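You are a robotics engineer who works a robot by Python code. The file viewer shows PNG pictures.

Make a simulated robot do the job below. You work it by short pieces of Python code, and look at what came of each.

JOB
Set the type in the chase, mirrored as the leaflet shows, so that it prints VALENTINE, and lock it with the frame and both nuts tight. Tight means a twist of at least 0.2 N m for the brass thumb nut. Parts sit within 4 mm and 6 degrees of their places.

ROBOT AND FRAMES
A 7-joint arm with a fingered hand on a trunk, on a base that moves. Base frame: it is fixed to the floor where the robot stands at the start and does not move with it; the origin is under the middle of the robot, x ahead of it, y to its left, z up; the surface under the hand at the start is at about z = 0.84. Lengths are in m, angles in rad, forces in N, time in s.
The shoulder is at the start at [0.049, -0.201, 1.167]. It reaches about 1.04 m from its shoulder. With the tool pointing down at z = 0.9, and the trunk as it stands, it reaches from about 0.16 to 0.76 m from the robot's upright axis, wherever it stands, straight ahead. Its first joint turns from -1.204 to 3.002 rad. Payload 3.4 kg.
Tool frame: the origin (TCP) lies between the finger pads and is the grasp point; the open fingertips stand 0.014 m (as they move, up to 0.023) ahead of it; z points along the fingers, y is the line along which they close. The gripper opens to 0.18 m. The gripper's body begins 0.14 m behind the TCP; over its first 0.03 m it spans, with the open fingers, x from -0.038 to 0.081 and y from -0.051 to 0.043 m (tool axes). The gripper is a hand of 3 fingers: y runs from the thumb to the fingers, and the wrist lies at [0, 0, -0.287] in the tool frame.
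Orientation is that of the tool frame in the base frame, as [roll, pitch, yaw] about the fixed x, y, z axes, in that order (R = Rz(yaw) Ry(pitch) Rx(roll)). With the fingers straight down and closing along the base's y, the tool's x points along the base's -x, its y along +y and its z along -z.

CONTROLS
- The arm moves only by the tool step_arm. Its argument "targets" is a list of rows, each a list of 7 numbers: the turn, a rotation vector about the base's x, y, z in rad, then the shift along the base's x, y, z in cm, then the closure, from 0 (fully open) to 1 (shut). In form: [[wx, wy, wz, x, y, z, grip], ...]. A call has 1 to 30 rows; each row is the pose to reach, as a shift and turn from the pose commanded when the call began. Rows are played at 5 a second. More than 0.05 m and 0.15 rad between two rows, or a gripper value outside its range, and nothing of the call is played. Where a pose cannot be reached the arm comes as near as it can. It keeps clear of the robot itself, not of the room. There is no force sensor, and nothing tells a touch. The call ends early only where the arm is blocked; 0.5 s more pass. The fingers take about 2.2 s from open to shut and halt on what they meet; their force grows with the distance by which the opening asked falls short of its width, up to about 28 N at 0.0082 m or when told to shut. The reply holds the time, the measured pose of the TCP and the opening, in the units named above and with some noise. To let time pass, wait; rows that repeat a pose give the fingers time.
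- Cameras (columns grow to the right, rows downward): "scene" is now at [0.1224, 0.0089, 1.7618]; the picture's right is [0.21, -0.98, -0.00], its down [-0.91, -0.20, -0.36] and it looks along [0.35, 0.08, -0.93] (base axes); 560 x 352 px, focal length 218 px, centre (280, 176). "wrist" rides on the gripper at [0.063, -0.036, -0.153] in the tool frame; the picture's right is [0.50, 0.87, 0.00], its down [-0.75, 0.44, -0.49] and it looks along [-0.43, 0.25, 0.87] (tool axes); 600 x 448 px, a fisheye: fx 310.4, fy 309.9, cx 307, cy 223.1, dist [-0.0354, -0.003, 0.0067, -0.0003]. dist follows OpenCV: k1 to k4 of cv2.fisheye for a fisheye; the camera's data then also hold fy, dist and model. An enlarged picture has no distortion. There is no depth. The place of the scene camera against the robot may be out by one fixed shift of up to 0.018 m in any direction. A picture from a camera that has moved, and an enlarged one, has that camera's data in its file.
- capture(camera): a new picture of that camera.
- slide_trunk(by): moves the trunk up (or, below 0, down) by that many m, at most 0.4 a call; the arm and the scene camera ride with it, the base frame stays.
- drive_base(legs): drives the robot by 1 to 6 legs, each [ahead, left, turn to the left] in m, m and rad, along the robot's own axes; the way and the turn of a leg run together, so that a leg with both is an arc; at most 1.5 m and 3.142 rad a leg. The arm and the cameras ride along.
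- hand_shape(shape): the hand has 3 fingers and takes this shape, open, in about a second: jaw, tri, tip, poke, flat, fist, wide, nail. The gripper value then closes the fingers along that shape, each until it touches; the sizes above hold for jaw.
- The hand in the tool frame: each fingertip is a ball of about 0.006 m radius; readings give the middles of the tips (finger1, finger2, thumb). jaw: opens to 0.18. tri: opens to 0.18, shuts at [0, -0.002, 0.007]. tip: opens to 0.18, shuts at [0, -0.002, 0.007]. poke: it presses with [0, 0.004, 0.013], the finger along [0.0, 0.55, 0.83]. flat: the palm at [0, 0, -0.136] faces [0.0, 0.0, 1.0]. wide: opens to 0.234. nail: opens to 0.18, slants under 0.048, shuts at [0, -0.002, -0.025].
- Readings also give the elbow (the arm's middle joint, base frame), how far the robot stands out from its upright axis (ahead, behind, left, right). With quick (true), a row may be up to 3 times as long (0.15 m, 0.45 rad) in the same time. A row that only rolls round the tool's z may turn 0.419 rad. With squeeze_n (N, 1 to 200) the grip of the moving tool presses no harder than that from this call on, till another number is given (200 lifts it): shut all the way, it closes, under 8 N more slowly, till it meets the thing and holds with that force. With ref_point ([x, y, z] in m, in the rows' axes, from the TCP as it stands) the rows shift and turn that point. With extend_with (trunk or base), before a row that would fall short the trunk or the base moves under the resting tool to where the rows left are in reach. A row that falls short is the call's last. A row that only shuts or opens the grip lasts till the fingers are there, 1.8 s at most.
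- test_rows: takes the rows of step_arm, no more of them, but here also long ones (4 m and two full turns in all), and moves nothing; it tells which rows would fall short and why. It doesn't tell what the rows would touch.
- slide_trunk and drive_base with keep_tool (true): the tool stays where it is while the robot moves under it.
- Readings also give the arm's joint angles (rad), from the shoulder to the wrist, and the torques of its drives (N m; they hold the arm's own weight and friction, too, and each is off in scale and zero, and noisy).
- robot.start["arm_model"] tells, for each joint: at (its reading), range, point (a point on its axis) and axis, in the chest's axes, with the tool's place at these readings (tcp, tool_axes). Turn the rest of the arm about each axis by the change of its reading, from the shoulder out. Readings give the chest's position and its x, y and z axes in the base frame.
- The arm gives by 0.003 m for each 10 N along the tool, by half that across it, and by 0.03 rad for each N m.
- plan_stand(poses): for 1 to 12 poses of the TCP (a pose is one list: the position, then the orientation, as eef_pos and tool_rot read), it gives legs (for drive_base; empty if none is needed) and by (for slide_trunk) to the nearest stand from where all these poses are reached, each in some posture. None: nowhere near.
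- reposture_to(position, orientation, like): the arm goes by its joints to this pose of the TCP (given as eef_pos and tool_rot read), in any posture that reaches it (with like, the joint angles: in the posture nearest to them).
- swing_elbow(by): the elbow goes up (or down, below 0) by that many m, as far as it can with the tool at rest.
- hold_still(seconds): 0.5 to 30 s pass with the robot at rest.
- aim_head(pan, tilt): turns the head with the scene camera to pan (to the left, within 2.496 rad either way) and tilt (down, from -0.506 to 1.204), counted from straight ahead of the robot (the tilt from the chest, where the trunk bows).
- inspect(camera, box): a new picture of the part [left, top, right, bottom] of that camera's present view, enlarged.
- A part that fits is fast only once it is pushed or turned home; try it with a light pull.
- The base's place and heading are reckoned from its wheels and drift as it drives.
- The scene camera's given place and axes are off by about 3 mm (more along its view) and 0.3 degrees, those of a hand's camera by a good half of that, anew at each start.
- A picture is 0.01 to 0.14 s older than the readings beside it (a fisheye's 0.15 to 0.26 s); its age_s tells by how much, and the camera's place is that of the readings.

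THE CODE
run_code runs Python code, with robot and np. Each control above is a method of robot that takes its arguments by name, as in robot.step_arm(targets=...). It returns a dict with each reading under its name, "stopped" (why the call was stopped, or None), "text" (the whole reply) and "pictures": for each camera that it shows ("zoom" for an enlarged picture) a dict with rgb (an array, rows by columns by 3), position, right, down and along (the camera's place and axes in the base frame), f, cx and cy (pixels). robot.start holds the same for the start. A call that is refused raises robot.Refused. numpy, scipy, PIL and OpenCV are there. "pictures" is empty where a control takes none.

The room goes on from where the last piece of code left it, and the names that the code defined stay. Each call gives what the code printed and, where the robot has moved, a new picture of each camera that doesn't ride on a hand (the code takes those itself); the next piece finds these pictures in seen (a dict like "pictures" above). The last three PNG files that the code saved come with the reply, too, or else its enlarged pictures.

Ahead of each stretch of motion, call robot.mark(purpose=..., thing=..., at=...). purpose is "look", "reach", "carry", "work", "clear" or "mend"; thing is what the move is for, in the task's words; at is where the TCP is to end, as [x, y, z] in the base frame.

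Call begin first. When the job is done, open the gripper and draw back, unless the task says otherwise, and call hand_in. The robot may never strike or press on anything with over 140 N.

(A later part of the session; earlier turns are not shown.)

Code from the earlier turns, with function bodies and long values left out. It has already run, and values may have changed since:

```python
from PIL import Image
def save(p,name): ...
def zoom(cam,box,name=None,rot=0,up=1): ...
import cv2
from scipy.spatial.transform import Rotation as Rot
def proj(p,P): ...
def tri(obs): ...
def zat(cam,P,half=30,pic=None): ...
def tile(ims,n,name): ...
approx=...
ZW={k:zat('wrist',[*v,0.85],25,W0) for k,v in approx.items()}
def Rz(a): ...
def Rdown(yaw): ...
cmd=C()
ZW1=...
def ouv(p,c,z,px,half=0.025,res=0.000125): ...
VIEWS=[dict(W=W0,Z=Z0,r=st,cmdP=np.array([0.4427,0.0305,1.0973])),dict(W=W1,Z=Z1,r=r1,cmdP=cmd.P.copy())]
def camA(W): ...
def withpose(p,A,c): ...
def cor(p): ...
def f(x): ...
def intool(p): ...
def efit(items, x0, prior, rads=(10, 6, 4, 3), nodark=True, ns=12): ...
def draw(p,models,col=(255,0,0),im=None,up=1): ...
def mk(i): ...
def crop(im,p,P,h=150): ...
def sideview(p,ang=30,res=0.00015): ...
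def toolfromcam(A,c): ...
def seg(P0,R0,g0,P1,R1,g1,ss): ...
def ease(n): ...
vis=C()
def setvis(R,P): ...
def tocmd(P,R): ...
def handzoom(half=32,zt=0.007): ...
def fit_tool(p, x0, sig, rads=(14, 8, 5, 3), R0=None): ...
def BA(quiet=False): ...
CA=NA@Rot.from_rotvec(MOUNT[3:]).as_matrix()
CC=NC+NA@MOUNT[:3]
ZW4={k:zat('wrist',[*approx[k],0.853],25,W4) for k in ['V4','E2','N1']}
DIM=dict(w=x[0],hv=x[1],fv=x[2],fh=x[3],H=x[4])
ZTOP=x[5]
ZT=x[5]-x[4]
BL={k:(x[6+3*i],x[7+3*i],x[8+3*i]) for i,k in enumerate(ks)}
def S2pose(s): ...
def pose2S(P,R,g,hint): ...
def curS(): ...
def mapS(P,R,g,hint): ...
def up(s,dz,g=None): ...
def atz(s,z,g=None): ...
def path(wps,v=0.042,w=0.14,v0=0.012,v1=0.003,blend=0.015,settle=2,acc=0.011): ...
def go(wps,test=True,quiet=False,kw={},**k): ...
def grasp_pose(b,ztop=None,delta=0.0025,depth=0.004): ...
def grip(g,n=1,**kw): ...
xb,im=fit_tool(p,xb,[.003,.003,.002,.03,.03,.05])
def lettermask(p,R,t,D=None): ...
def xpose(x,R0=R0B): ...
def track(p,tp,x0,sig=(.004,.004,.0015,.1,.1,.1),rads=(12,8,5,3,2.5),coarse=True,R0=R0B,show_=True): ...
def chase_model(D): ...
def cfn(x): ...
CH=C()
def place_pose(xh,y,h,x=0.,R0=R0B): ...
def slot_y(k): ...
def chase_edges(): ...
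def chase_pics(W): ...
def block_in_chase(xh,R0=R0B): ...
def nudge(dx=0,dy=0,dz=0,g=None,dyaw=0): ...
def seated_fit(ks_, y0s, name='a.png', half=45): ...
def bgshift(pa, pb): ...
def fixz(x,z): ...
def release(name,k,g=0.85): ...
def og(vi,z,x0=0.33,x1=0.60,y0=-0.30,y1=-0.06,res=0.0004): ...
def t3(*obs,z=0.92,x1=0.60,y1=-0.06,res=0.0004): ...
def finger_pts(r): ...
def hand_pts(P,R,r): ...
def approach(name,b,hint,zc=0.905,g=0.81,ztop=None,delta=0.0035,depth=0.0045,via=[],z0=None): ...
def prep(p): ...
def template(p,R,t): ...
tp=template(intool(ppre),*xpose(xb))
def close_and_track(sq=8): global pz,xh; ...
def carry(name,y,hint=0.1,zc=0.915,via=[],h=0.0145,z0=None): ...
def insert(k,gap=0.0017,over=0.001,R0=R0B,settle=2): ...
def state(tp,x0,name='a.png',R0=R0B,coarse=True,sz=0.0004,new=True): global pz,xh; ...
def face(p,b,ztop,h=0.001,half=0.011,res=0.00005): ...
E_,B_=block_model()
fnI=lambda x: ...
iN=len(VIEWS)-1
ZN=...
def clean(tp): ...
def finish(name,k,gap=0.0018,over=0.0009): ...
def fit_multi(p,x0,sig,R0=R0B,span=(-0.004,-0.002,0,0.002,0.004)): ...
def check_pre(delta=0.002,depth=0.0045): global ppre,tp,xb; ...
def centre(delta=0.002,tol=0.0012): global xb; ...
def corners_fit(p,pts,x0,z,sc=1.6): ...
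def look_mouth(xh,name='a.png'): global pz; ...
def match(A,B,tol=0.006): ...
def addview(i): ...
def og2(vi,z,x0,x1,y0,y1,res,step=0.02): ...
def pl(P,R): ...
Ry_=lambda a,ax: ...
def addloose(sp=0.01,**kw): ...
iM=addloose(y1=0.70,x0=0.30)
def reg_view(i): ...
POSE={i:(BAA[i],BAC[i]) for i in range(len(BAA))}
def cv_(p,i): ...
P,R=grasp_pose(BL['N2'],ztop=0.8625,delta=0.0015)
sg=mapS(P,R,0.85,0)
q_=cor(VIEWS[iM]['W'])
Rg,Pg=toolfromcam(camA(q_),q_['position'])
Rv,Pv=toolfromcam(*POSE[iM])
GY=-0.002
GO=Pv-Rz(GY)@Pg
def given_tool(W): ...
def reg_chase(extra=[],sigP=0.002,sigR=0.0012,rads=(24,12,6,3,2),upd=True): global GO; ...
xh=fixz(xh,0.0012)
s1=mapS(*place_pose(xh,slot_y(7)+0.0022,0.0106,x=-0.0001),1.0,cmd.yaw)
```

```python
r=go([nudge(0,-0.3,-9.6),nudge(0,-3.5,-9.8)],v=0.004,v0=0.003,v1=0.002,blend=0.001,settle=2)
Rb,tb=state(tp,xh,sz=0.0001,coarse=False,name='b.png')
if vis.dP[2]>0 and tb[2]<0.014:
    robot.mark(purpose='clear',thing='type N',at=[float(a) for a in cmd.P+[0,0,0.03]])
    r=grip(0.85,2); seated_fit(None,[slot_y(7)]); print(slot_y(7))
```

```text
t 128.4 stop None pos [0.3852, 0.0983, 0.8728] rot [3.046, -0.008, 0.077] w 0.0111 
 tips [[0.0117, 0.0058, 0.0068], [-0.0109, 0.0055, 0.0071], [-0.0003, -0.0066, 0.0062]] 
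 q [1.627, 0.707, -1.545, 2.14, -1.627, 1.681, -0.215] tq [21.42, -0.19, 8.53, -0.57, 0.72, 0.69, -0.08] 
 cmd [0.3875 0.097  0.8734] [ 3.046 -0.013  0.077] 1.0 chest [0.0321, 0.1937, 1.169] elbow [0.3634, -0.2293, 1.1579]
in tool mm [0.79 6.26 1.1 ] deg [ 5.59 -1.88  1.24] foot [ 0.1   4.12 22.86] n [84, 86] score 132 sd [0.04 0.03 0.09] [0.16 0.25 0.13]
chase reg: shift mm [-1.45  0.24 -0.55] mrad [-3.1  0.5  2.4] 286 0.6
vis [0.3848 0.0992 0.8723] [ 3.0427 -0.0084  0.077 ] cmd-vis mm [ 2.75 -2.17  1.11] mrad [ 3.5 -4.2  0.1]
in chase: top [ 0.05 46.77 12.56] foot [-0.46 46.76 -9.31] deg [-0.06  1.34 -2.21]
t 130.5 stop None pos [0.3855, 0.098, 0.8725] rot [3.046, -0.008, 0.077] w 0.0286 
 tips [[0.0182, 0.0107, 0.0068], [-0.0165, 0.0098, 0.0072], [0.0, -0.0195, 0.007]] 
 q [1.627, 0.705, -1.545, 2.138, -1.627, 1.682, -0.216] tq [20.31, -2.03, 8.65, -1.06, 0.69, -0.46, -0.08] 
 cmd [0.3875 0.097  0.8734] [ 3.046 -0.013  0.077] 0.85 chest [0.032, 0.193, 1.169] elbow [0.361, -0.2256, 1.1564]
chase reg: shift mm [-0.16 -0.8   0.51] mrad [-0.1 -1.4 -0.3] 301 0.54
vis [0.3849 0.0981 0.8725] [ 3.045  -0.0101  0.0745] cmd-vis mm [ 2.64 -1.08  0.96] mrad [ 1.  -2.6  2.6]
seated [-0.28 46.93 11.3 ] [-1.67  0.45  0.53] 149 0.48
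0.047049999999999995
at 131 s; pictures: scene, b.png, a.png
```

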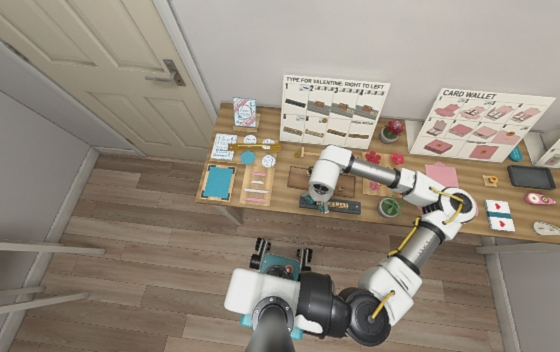

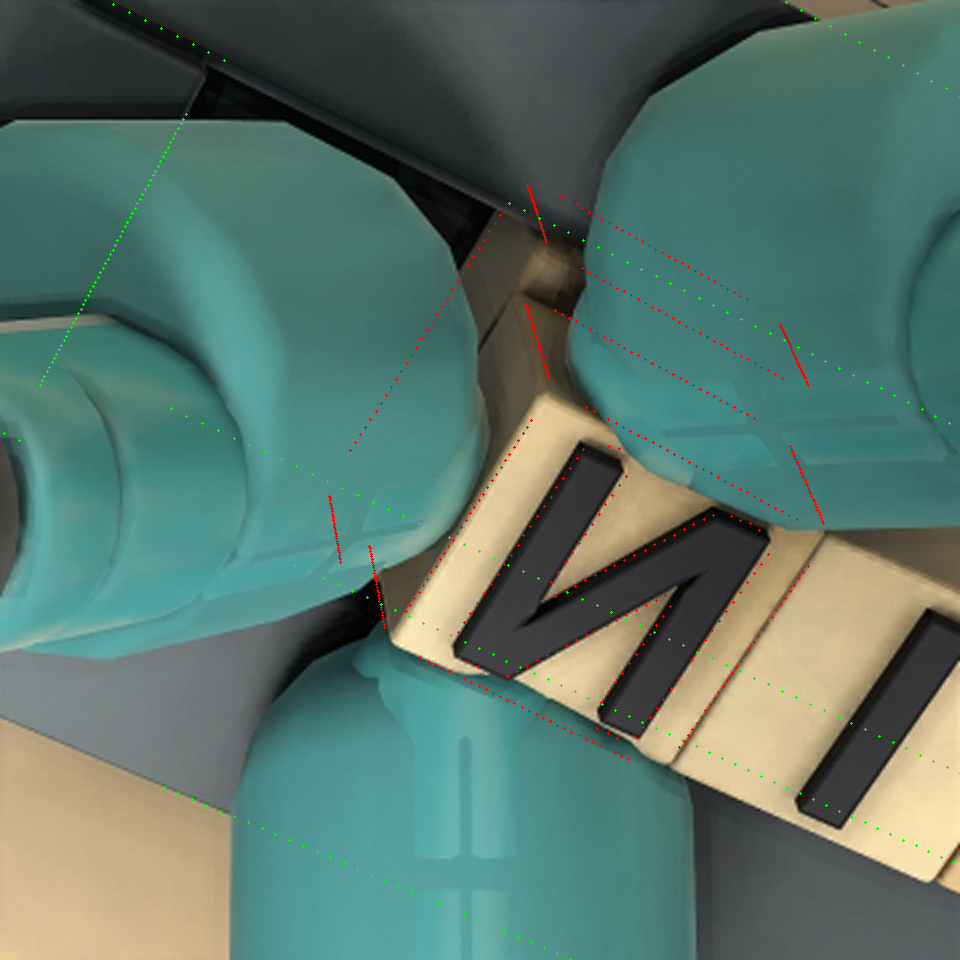

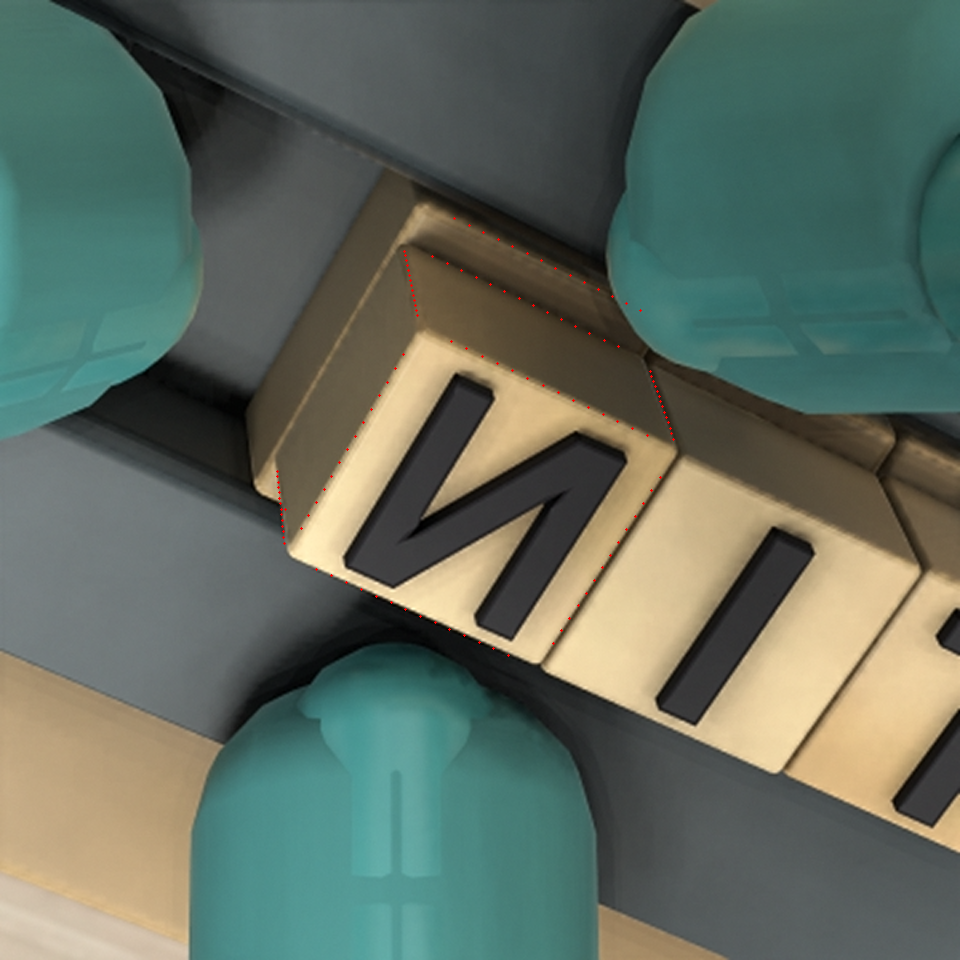

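```python
def Rlie(a):
    xb_=np.array([np.cos(a),np.sin(a),0]); yb=np.array([0,0,-1.]); return np.stack([xb_,yb,np.cross(xb_,yb)],1)
fnE=lambda x:(E_,B_,Rlie(x[3]),np.array(x[:3]))
items=[(cv_(ZW['E2'],0),fnE),(cv_(ZW1['E2'],1),fnE),(cv_(ZW4['E2'],4),fnE),(cv_(ZN['E2'],iN),fnE)]
X=tri([ouv(cv_(ZW['E2'],0),approx['E2'],.862,(0,0))])[0] if 0 else None
x0=np.array([0.5855,0.116,ZT+0.008,np.radians(69.5)])
best=None
for dx in (-0.003,-0.001,0.001,0.003):
    for dy in (-0.002,0,0.002):
        x=efit(items,x0+[dx,dy,0,0],lambda x:[(x[2]-ZT-0.008)/0.0005],rads=(14,7,4,3),ns=6); sc=efit.n/(0.3+efit.rms)
        if best is None or sc>best[0]: best=(sc,x)
xE=efit(items,best[1],lambda x:[(x[2]-ZT-0.008)/0.0005],rads=(4,3),ns=16); print(xE,efit.n,efit.rms)
tile([crop(draw(p,[fn(xE)]),p,xE[:3]-0.011*Rlie(xE[3])[:,2],230) for p,fn in items],2,'a.png')
p=zat('scene',[0.58,0.12,0.85],45); Image.fromarray(np.array(p['rgb']).astype(np.uint8)).resize((1120,704),Image.LANCZOS).save('b.png')
# tray rim height
def t4(*obs,z=0.854,x1=0.70,y1=0.28,res=0.0003): return t3(*obs,z=z,x1=x1,y1=y1,res=res)
print('rim corner',t4((0,1103,522),(1,1101,514)),t4((0,133,560),(1,133,553)))
```

```text
[0.58624691 0.11708693 0.84895058 1.2145106 ] 809 0.6308357785954491
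rim corner (array([ 0.5452, -0.0517,  0.8494]), array([0.0001, 0.0001])) (array([0.5334, 0.2425, 0.8499]), array([0., 0.]))
at 131 s; pictures: a.png, b.png
```

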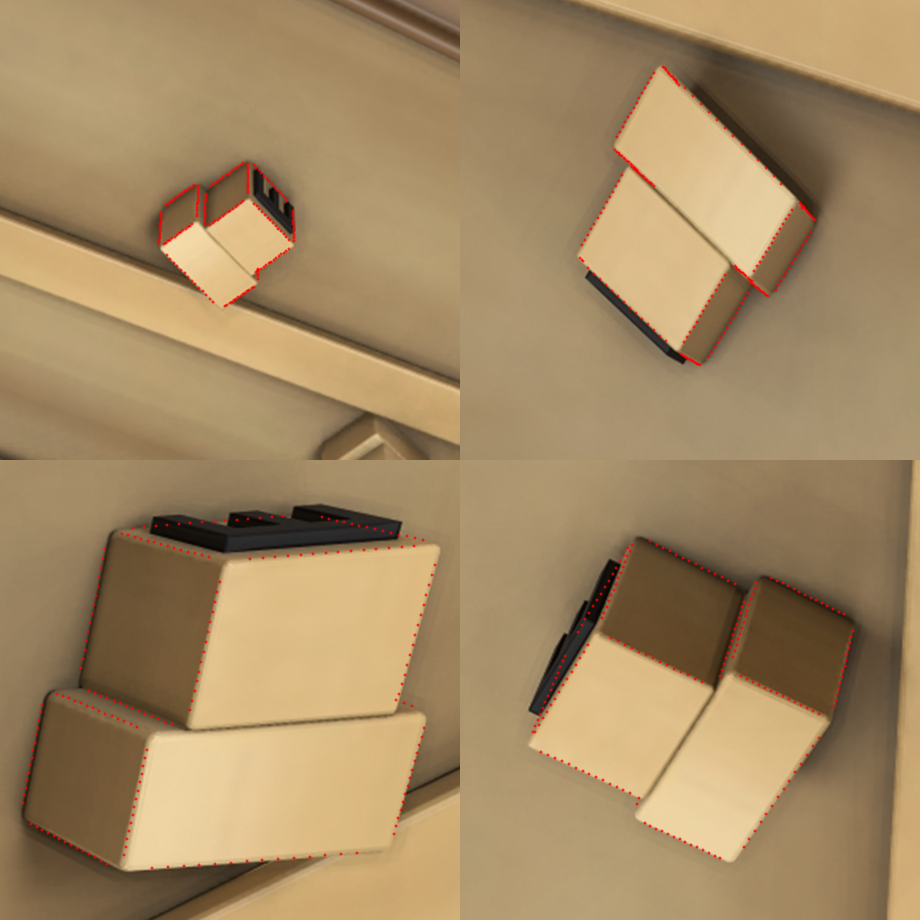

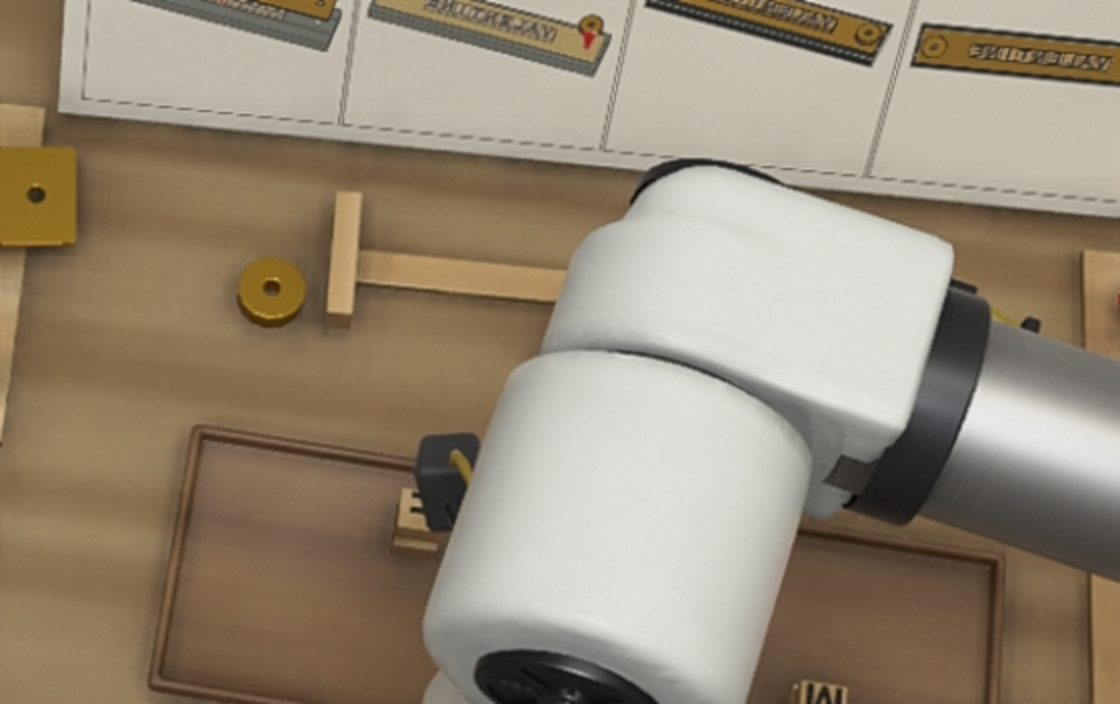

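```python
def rotax(ax,deg): return Rot.from_rotvec(np.array(ax,float)/np.linalg.norm(ax)*np.radians(deg)).as_matrix()
PINCH=np.array([0,0.0057,0.007])
def pickE(xE,tilt=12,w=0.0163,hgt=0.0128):
    Rl=Rlie(xE[3]); R=rotax(Rl[:,0],-tilt)@Rdown(xE[3]); pp=np.array(xE[:3])+Rl[:,2]*(w-DIM['H']); pp[2]=xE[2]-0.008+hgt
    return pp-R@PINCH,R
Pp,Rp=pickE(xE); print(Pp,Rp[:,2]); RbtE=Rp.T@Rlie(xE[3]); tbtE=Rp.T@(np.array(xE[:3])-Pp); print(tbtE)
def setE(Rbt,tbt,xy,psi,lean=16,gap=0.0005):
    Rb=Rz(psi)@rotax([1,0,0],-lean); edge=np.array([0,0.008,-0.022]); top=np.array([*xy,ZT+gap])-Rb@edge
    R=Rb@Rbt.T; return top-R@tbt,R
def obst(X):
    # height of things under the points
    h=np.full(len(X),ZT); x,y=X[:,0],X[:,1]; m=0.008
    rim=0.5452+(y+0.0517)*(0.5334-0.5452)/0.2942
    h=np.where((x<rim+m)&(x>rim-0.102-m)&(y>-0.06)&(y<0.25),0.850,h)
    bar=0.6265-(y-0.03)*0.095; h=np.where((abs(x-bar)<0.007+m)&(y>0.02)&(y<0.2),0.846,h)
    h=np.where((abs(y-0.024)<0.007+m)&(abs(x-0.63)<0.026+m),0.852,h); h=np.where((abs(y-0.203)<0.007+m)&(abs(x-0.613)<0.026+m),0.852,h)
    for c in [(0.511,0.161),(0.467,0.011)]: h=np.where(np.hypot(x-c[0],y-c[1])<0.013+m,0.869,h)
    h=np.where((y<-0.07)&(x>0.47),0.886,h); lf=0.684-0.0985*y; h=np.maximum(h,ZT+(x+m-lf)/0.577)
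    return h
def clear(P,R,r):
    X=np.vstack(hand_pts(P,R,r)); rad=np.tile(np.r_[np.linspace(.0065,.008,12),np.full(24,.009)],3); d=X[:,2]-rad-obst(X); k=d.argmin()
    a=np.linspace(0,2*np.pi,24); Bd=np.vstack([np.c_[0.055*np.cos(a),0.055*np.sin(a),np.full(24,z)] for z in (-0.14,-0.19,-0.25,-0.33)]+[np.array([[0.081,-0.051,-0.15]])])@R.T+P
    return round(d[k]*1000,1),X[k].round(3),round((Bd[:,2]-obst(Bd)).min()*1000,1)
print('pick',clear(Pp,Rp,0.0215))
for xy in [(0.58,0.15),(0.585,0.15),(0.58,0.165),(0.585,0.165)]:
    for lean in (14,18):
        Ps,Rs=setE(RbtE,tbtE,xy,np.radians(4),lean); print(xy,lean,Ps.round(4),np.degrees(np.arccos(-Rs[2,2])).round(0),clear(Ps,Rs,0.0125),clear(Ps,Rs,0.0205))
```

```text
[0.58488406 0.11759414 0.85941252] [ 0.19485459 -0.07251869 -0.9781476 ]
[ 3.47597907e-17 -7.52762138e-04  1.05356579e-02]
pick (np.float64(0.5), array([0.567, 0.124, 0.848]), np.float64(115.9))
(0.58, 0.15) 14 [0.5809 0.1378 0.8688] 64.0 (np.float64(2.2), array([0.546, 0.102, 0.861]), np.float64(39.8)) (np.float64(-0.8), array([0.543, 0.103, 0.858]), np.float64(39.8))
(0.58, 0.15) 18 [0.5807 0.1397 0.8696] 60.0 (np.float64(5.3), array([0.546, 0.104, 0.864]), np.float64(51.0)) (np.float64(2.3), array([0.543, 0.105, 0.861]), np.float64(51.0))
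(0.585, 0.15) 14 [0.5859 0.1378 0.8688] 64.0 (np.float64(5.0), array([0.623, 0.112, 0.86 ]), np.float64(39.8)) (np.float64(0.6), array([0.547, 0.099, 0.86 ]), np.float64(39.8))
(0.585, 0.15) 18 [0.5857 0.1397 0.8696] 60.0 (np.float64(7.8), array([0.623, 0.113, 0.863]), np.float64(51.0)) (np.float64(3.9), array([0.547, 0.1  , 0.863]), np.float64(51.0))
(0.58, 0.165) 14 [0.5809 0.1528 0.8688] 64.0 (np.float64(2.2), array([0.546, 0.117, 0.861]), np.float64(39.8)) (np.float64(-0.8), array([0.543, 0.118, 0.858]), np.float64(39.8))
(0.58, 0.165) 18 [0.5807 0.1547 0.8696] 60.0 (np.float64(5.3), array([0.546, 0.119, 0.864]), np.float64(45.3)) (np.float64(2.3), array([0.543, 0.12 , 0.861]), np.float64(45.3))
(0.585, 0.165) 14 [0.5859 0.1528 0.8688] 64.0 (np.float64(5.0), array([0.623, 0.127, 0.86 ]), np.float64(39.8)) (np.float64(1.9), array([0.546, 0.11 , 0.861]), np.float64(39.8))
(0.585, 0.165) 18 [0.5857 0.1547 0.8696] 60.0 (np.float64(7.8), array([0.623, 0.128, 0.863]), np.float64(45.3)) (np.float64(4.7), array([0.603, 0.157, 0.857]), np.float64(45.3))
at 131 s; pictures: none, as the robot has not moved
```

```python
robot.mark(purpose='reach',thing='type E lying on its side',at=[float(a) for a in Pp])
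sg=mapS(Pp,Rp,0.83,1.2)
r=go([atz(curS(),0.91),atz(sg,0.908),up(sg,0.024)],blend=0.012,settle=3,v1=0.001)
def fit_lying(xE,name='a.png'):
    W=robot.capture(camera='wrist')['pictures']['wrist']; R,P=given_tool(W)
    u,v=proj(intool(W),R.T@(xE[:3]-0.011*Rlie(xE[3])[:,2]-P)); p=zoom('wrist',[int(u-32),int(v-32),int(u+32),int(v+32)])
    q=withpose(p,R@CA,P+R@CC); best=None
    for dx in (-0.003,-0.001,0.001,0.003):
        for dy in (-0.002,0,0.002):
            x=efit([(q,fnE)],xE+[dx,dy,0,0],lambda x:[(x[2]-xE[2])/0.0007],rads=(16,8,4,3),ns=8); sc=efit.n/(0.3+efit.rms)
            if best is None or sc>best[0]: best=(sc,x)
    x=efit([(q,fnE)],best[1],lambda x:[(x[2]-xE[2])/0.0007],rads=(4,3),ns=24); print('lying',x.round(4),efit.n,round(efit.rms,2),'shift',((x-xE)*1000).round(2))
    Image.fromarray(draw(q,[fnE(x)],up=1.6)).save(name); setvis(R,P); return x,p,R,P
xE1,pE,Rv,Pv=fit_lying(xE)
```

```text
t 134.0 stop None pos [0.5843, 0.117, 0.8833] rot [2.932, 0.0, 1.209] w 0.0306 
 tips [[0.0185, 0.011, 0.007], [-0.0196, 0.0106, 0.0064], [-0.0001, -0.0217, 0.0071]] 
 q [1.689, 0.581, -1.574, 1.667, -1.761, 1.552, -1.693] tq [25.5, -1.15, 9.83, -1.31, 0.76, -0.07, -0.05] 
 cmd [0.5875 0.1165 0.8844] [ 2.930e+00 -2.000e-03  1.217e+00] 0.83 chest [0.0325, 0.1933, 1.1712] elbow [0.3896, -0.1856, 1.1779]
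lying [0.5857 0.1147 0.8475 1.2193] 291 0.6 shift [-0.52 -2.39 -1.48  4.82]
vis [0.584  0.1162 0.8828] [ 2.9314 -0.0042  1.2058] cmd-vis mm [3.49 0.28 1.56] mrad [-2.7 -0.4 11.3]
at 134 s; pictures: scene, a.png
```

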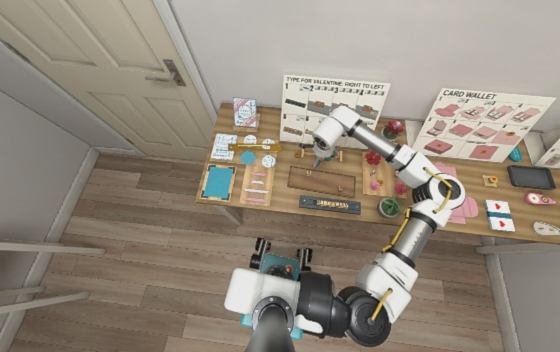

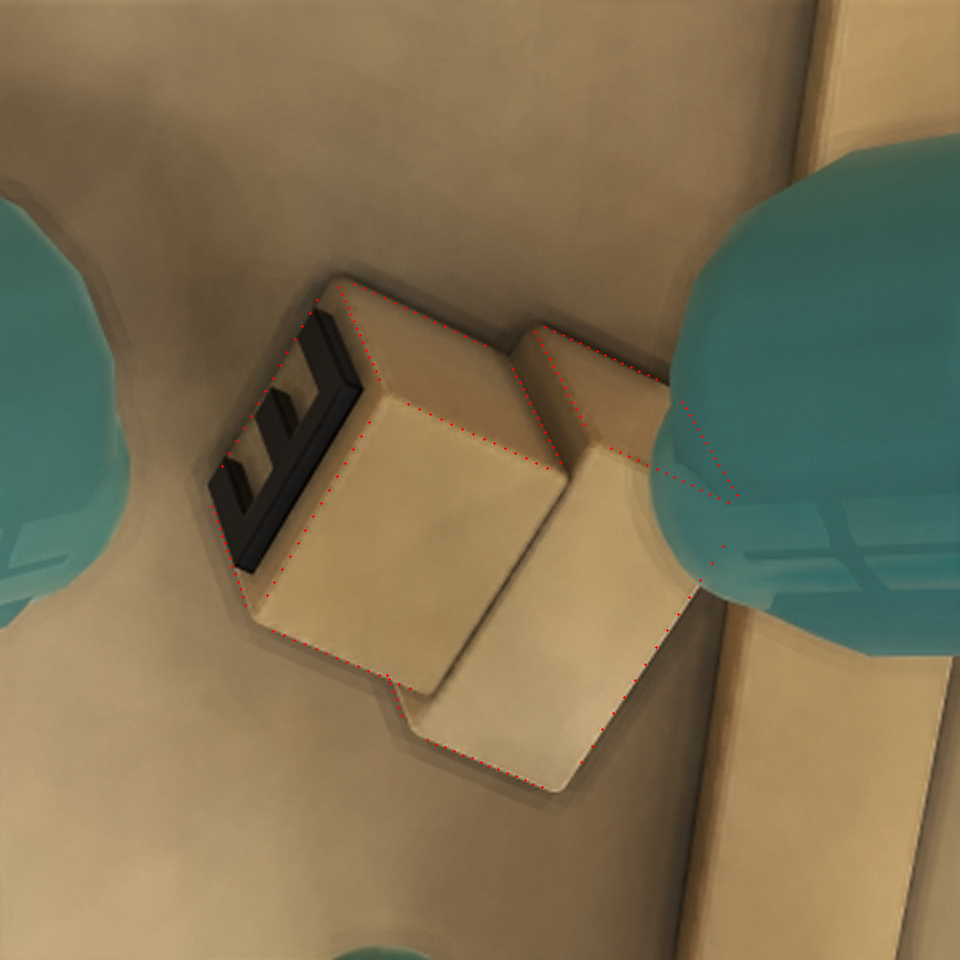

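```python
q=withpose(pE,Rv@CA,Pv+Rv@CC)
xE1=efit([(q,fnE)],xE1,lambda x:[(x[2]-0.8484)/0.00002],rads=(5,3),ns=24); print(xE1)
Pp,Rp=pickE(xE1); sg=mapS(Pp,Rp,0.83,1.2)
r=go([up(sg,0.014),sg],v=0.01,settle=3,v1=0.001,blend=0.004)
RbtE=Rp.T@Rlie(xE1[3]); tbtE=Rp.T@(np.array(xE1[:3])-Pp)
ppre=handzoom(); xb,im=fit_multi(ppre,[*tbtE,0,0,0],[.003,.003,.001,.01,.01,.05],R0=RbtE,span=(-0.002,0,0.002)); Image.fromarray(im).save('a.png'); print(tbtE)
```

```text
[0.58542626 0.11514308 0.84838592 1.22030643]
t 135.5 stop None pos [0.5847, 0.1177, 0.8597] rot [2.935, -0.003, 1.228] w 0.0306 
 tips [[0.0185, 0.011, 0.007], [-0.0196, 0.0106, 0.0064], [-0.0001, -0.0217, 0.0071]] 
 q [1.655, 0.585, -1.59, 1.667, -1.791, 1.517, -1.707] tq [25.31, -1.04, 10.32, -0.74, 0.78, -0.07, -0.06] 
 cmd [0.5875 0.1159 0.8604] [2.931e+00 2.000e-03 1.232e+00] 0.83 chest [0.0325, 0.1933, 1.1712] elbow [0.3865, -0.1882, 1.1651]
in tool mm [-0.69 -0.21 11.35] deg [-0.87  0.01  0.08] 278 0.52
[ 6.31277518e-19 -7.52762138e-04  1.05356579e-02]
at 136 s; pictures: scene, a.png
```

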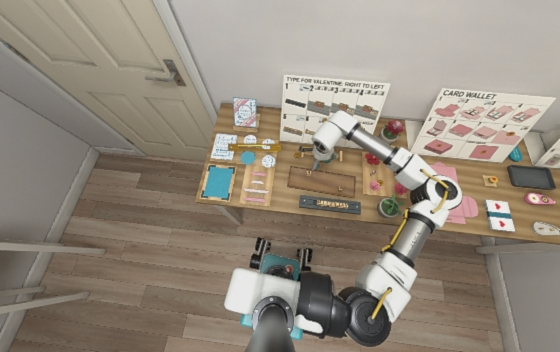

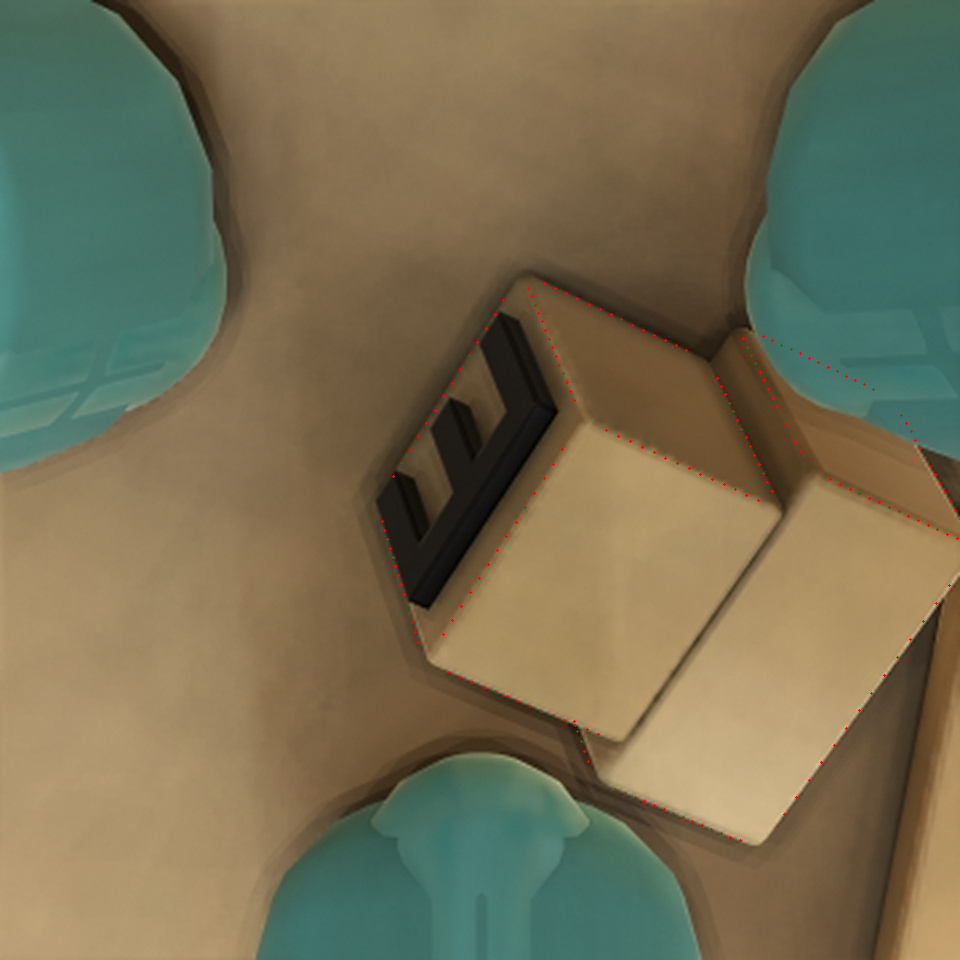

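```python
r=grip(0.944,3,squeeze_n=8)
pz=handzoom(); xl,im=fit_multi(pz,xb,[.003,.003,.001,.06,.03,.06],R0=RbtE,span=(-0.0015,0,0.0015)); Image.fromarray(im).save('a.png')
```

```text
t 137.1 stop None pos [0.5847, 0.1178, 0.8599] rot [2.935, -0.003, 1.228] w 0.0158 
 tips [[0.0122, 0.0032, 0.0064], [-0.0118, 0.0034, 0.0055], [0.0003, -0.008, 0.0054]] 
 q [1.655, 0.585, -1.59, 1.667, -1.791, 1.517, -1.707] tq [25.48, -1.65, 10.1, -0.91, 0.83, -0.02, -0.06] 
 cmd [0.5875 0.1159 0.8604] [2.931e+00 2.000e-03 1.232e+00] 0.944 chest [0.0325, 0.1933, 1.1712] elbow [0.3887, -0.1895, 1.1665]
in tool mm [-0.4  -3.04 11.23] deg [ 0.3  -0.8  -0.39] 94 0.5
at 137 s; pictures: scene, a.png
```

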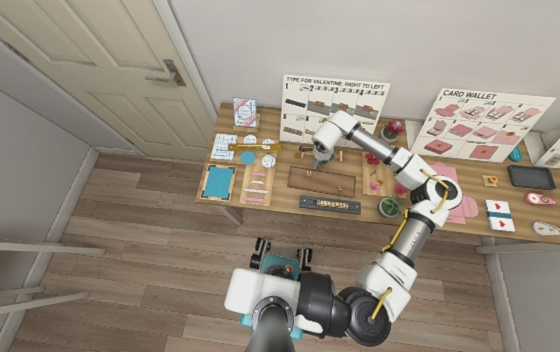

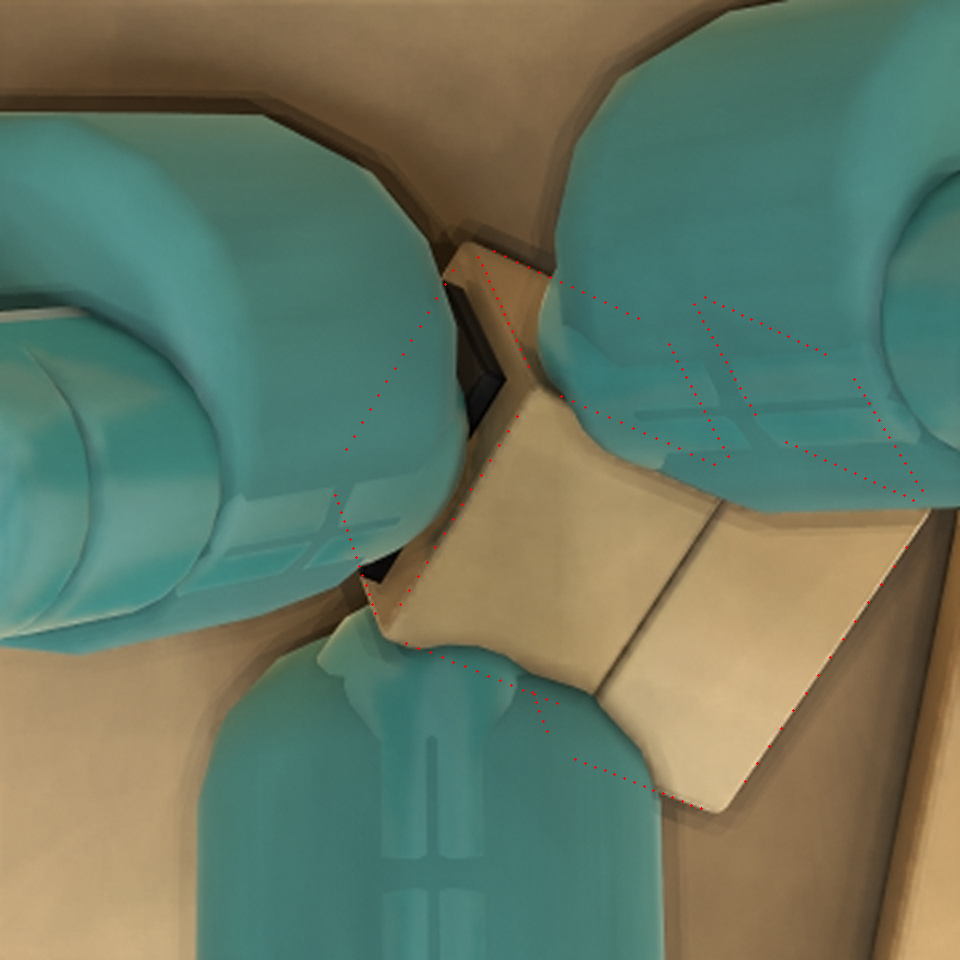

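```python
Rbt,tbt=xpose(xl,RbtE); XY2=(0.587,0.150); PSI2=np.radians(4)
Ps,Rs=setE(Rbt,tbt,XY2,PSI2,18); print(Ps,clear(Ps,Rs,0.0125),clear(Ps,Rs,0.0205))
s2=mapS(Ps,Rs,cmd.g,0.1)
robot.mark(purpose='carry',thing='type E, stood on its foot',at=[float(a) for a in Ps])
r=go([atz(curS(),0.885),up(s2,0.028),up(s2,0.005)],blend=0.01,settle=3,v1=0.001,w=0.12)
pz=handzoom(); xl2,im=fit_multi(pz,xl,[.003,.003,.001,.1,.03,.06],R0=RbtE,span=(-0.0015,0,0.0015)); Image.fromarray(im).save('a.png')
W=robot.capture(camera='wrist')['pictures']['wrist']; save(W,'b.png')
p=zat('scene',[0.58,0.10,0.87],50); Image.fromarray(np.array(p['rgb']).astype(np.uint8)).resize((1120,704),Image.LANCZOS).save('c.png')
```

```text
[0.58806021 0.13799755 0.86804825] (np.float64(6.4), array([0.625, 0.111, 0.861]), np.float64(50.2)) (np.float64(3.2), array([0.606, 0.14 , 0.856]), np.float64(50.2))
t 141.8 stop None pos [0.5894, 0.1402, 0.8735] rot [-2.097, -0.001, 0.063] w 0.0153 
 tips [[0.0109, 0.0038, 0.006], [-0.0109, 0.0032, 0.006], [0.0003, -0.008, 0.0054]] 
 q [1.103, 0.859, -1.229, 1.386, -0.85, 1.119, -1.494] tq [23.08, 4.39, 9.52, 2.2, 1.12, -0.08, -0.07] 
 cmd [0.5915 0.1383 0.8746] [-2.102e+00 -1.000e-03  6.600e-02] 0.944 chest [0.0326, 0.1928, 1.1711] elbow [0.2865, -0.2767, 1.0319]
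in tool mm [-1.43 -2.23 12.66] deg [-0.11 -1.89  0.69] 90 0.45
at 142 s; pictures: scene, a.png, b.png, c.png
```

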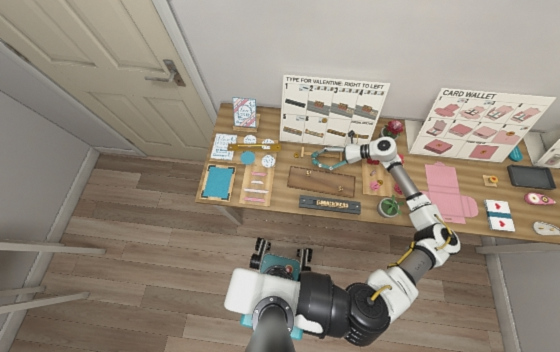

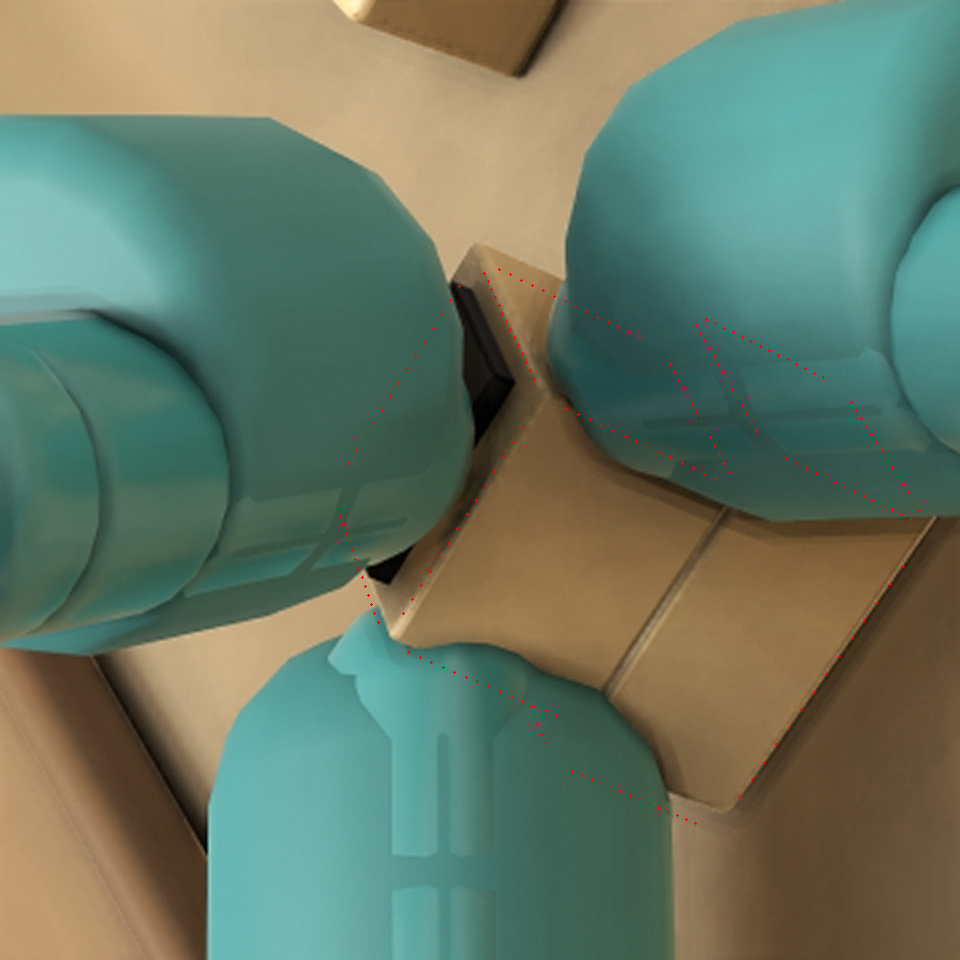

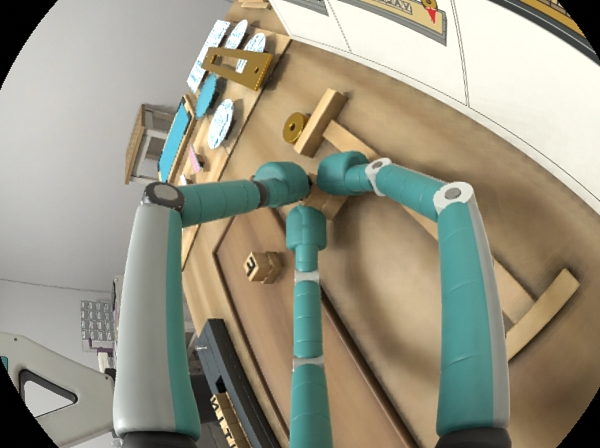

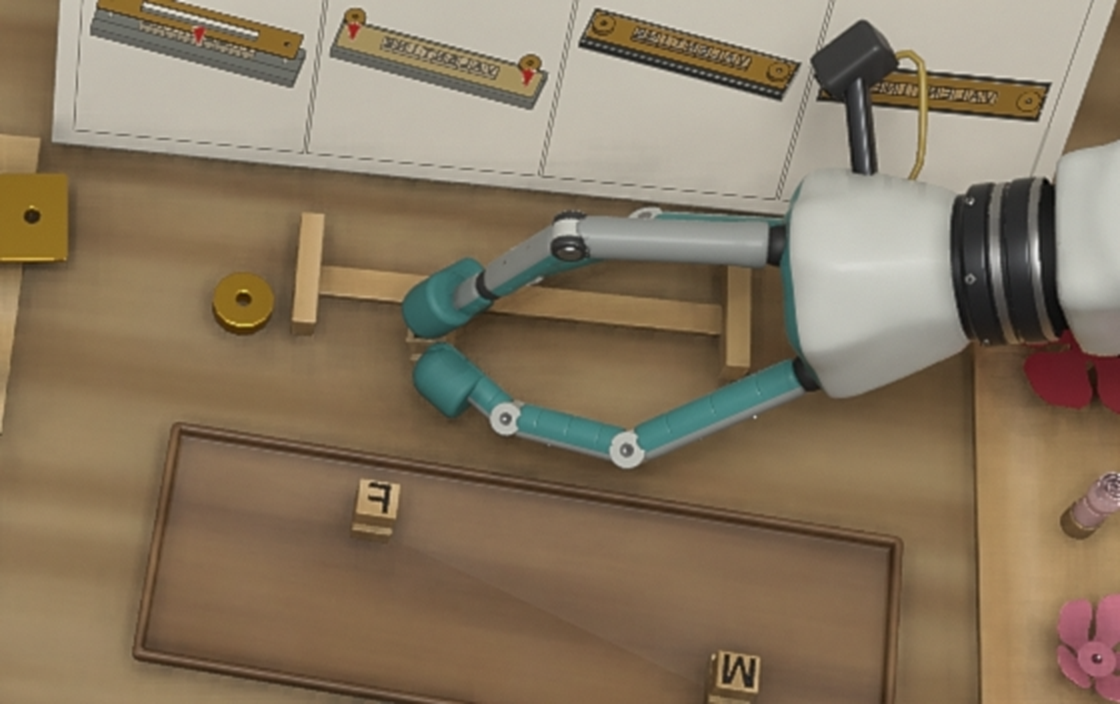

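```python
r=go([up(curS(),-0.0055)],v=0.003,v0=0.003,v1=0.001,settle=1)
robot.mark(purpose='clear',thing='type E, stood on its foot',at=[float(a) for a in cmd.P])
r=grip(0.84,3)
def fit_stand(b0,name='a.png',half=36,span=(-0.004,-0.002,0,0.002,0.004),yaws=(0,)):
    W=robot.capture(camera='wrist')['pictures']['wrist']; R,P=given_tool(W)
    u,v=proj(intool(W),R.T@(np.array([b0[0],b0[1],ZTOP-0.01])-P)); p=zoom('wrist',[int(u-half),int(v-half),int(u+half),int(v+half)])
    q=withpose(p,R@CA,P+R@CC); best=None; pr=lambda x:[(x[2]-ZTOP)/0.0005]
    for dx in span:
        for dy in span:
            for a in yaws:
                x=efit([(q,fnI)],[b0[0]+dx,b0[1]+dy,ZTOP,b0[2]+a],pr,rads=(16,8,4,3),ns=8); sc=efit.n/(0.3+efit.rms)
                if best is None or sc>best[0]: best=(sc,x)
    x=efit([(q,fnI)],best[1],pr,rads=(4,3),ns=24); print('standing',x.round(4),efit.n,round(efit.rms,2))
    Image.fromarray(draw(q,[fnI(x)],up=1.6)).save(name); setvis(R,P); return x
xS=fit_stand((0.5876,0.142,PSI2))
p=zat('scene',[0.58,0.12,0.87],45); Image.fromarray(np.array(p['rgb']).astype(np.uint8)).resize((1120,704),Image.LANCZOS).save('c.png')
```

```text
t 142.6 stop None pos [0.588, 0.1394, 0.8677] rot [-2.097, 0.0, 0.065] w 0.0153 
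 tips [[0.0109, 0.0038, 0.006], [-0.0109, 0.0032, 0.006], [0.0003, -0.008, 0.0054]] 
 q [1.094, 0.855, -1.229, 1.381, -0.852, 1.117, -1.504] tq [22.78, 4.01, 9.81, 1.78, 1.17, -0.16, -0.1] 
 cmd [0.5915 0.1383 0.8691] [-2.102e+00 -1.000e-03  6.600e-02] 0.944 chest [0.0326, 0.1928, 1.1711] elbow [0.2836, -0.275, 1.0297]
t 144.2 stop None pos [0.5882, 0.1394, 0.8677] rot [-2.097, -0.001, 0.063] w 0.0291 
 tips [[0.0179, 0.0102, 0.007], [-0.0183, 0.0105, 0.0067], [-0.0002, -0.0201, 0.0069]] 
 q [1.094, 0.855, -1.229, 1.381, -0.852, 1.117, -1.504] tq [22.91, 4.75, 9.48, 1.73, 1.13, -0.02, -0.04] 
 cmd [0.5915 0.1383 0.8691] [-2.102e+00 -1.000e-03  6.600e-02] 0.84 chest [0.0326, 0.1928, 1.1711] elbow [0.2836, -0.275, 1.0297]
standing [0.588  0.1392 0.8605 0.0697] 286 0.76
vis [0.588  0.1388 0.8668] [-2.098e+00 -6.000e-04  6.260e-02] cmd-vis mm [ 3.55 -0.49  2.27] mrad [-4.2 -1.1  3. ]
at 144 s; pictures: scene, a.png, c.png
```

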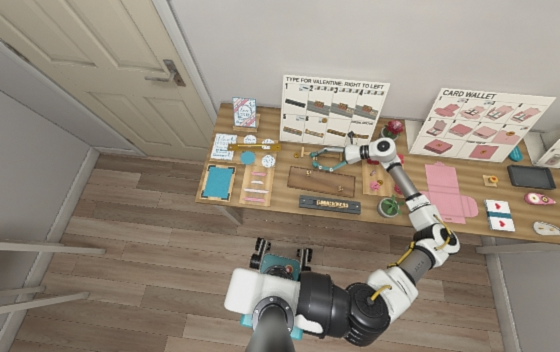

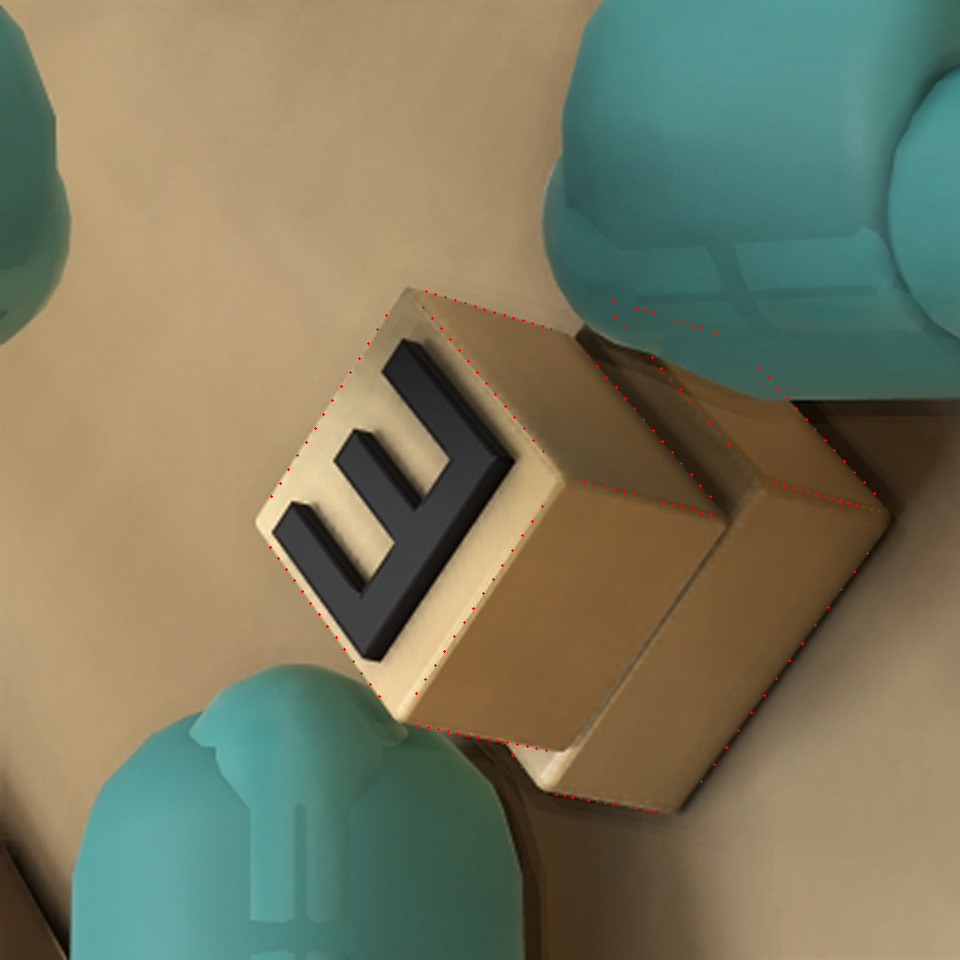

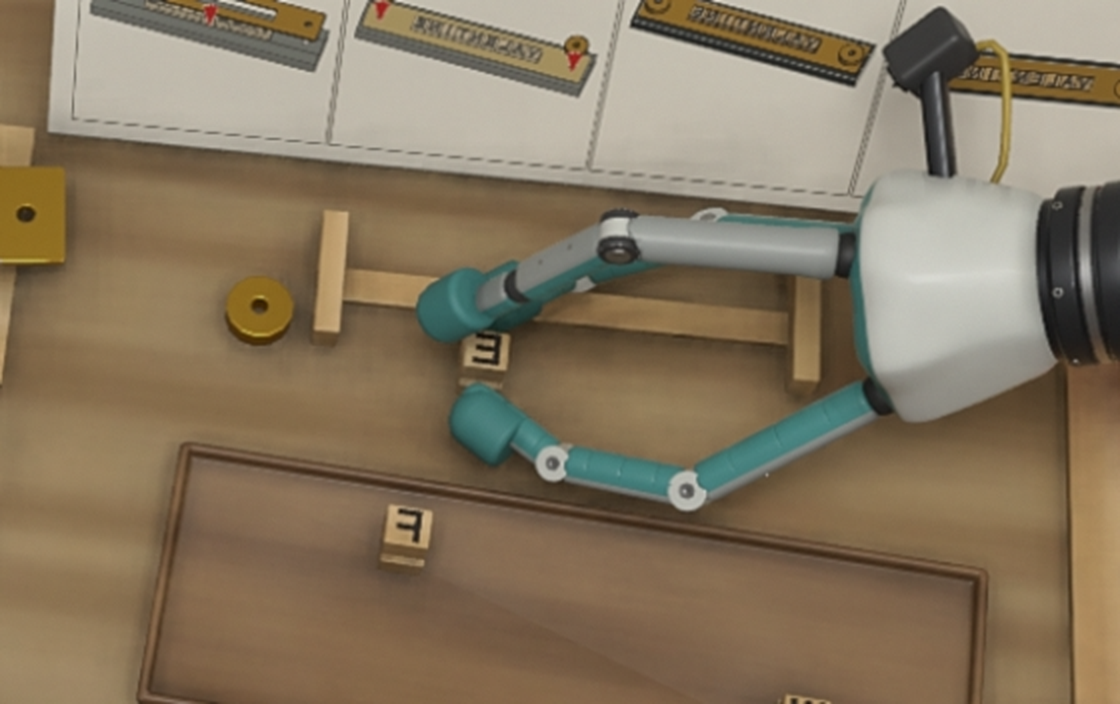

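```python
vis.dP=np.array([0.0035,-0.0005,0.0012])
P,R=grasp_pose((xS[0],0.1395,xS[3]),delta=0.0015); sg=mapS(P,R,0.84,0.1)
robot.mark(purpose='reach',thing='type E',at=[float(a) for a in P])
mid=(curS()+sg)/2; mid[2]+=0.007
r=go([mid,sg],blend=0.2,settle=3,v1=0.001,w=0.12)
check_pre(0.0015)
```

```text
t 147.7 stop None pos [0.5888, 0.1424, 0.8668] rot [3.141, -0.003, 0.068] w 0.0291 
 tips [[0.0179, 0.0102, 0.007], [-0.0183, 0.0105, 0.0067], [-0.0001, -0.0212, 0.0071]] 
 q [1.696, 0.504, -1.641, 1.445, -1.546, 1.517, -0.696] tq [27.28, -1.16, 9.94, -0.98, 0.87, -0.1, -0.11] 
 cmd [0.5914 0.1405 0.8672] [ 3.137e+00 -1.000e-03  7.300e-02] 0.84 chest [0.0339, 0.1941, 1.1674] elbow [0.4018, -0.1622, 1.1737]
in tool mm [0.07 1.79 3.53] deg [-0.31 -0.21  0.03] 300 0.5
{'Xb': 420, 'Tb': 420, 'XL': 111, 'TL': 111}
at 148 s; pictures: scene, c.png
```

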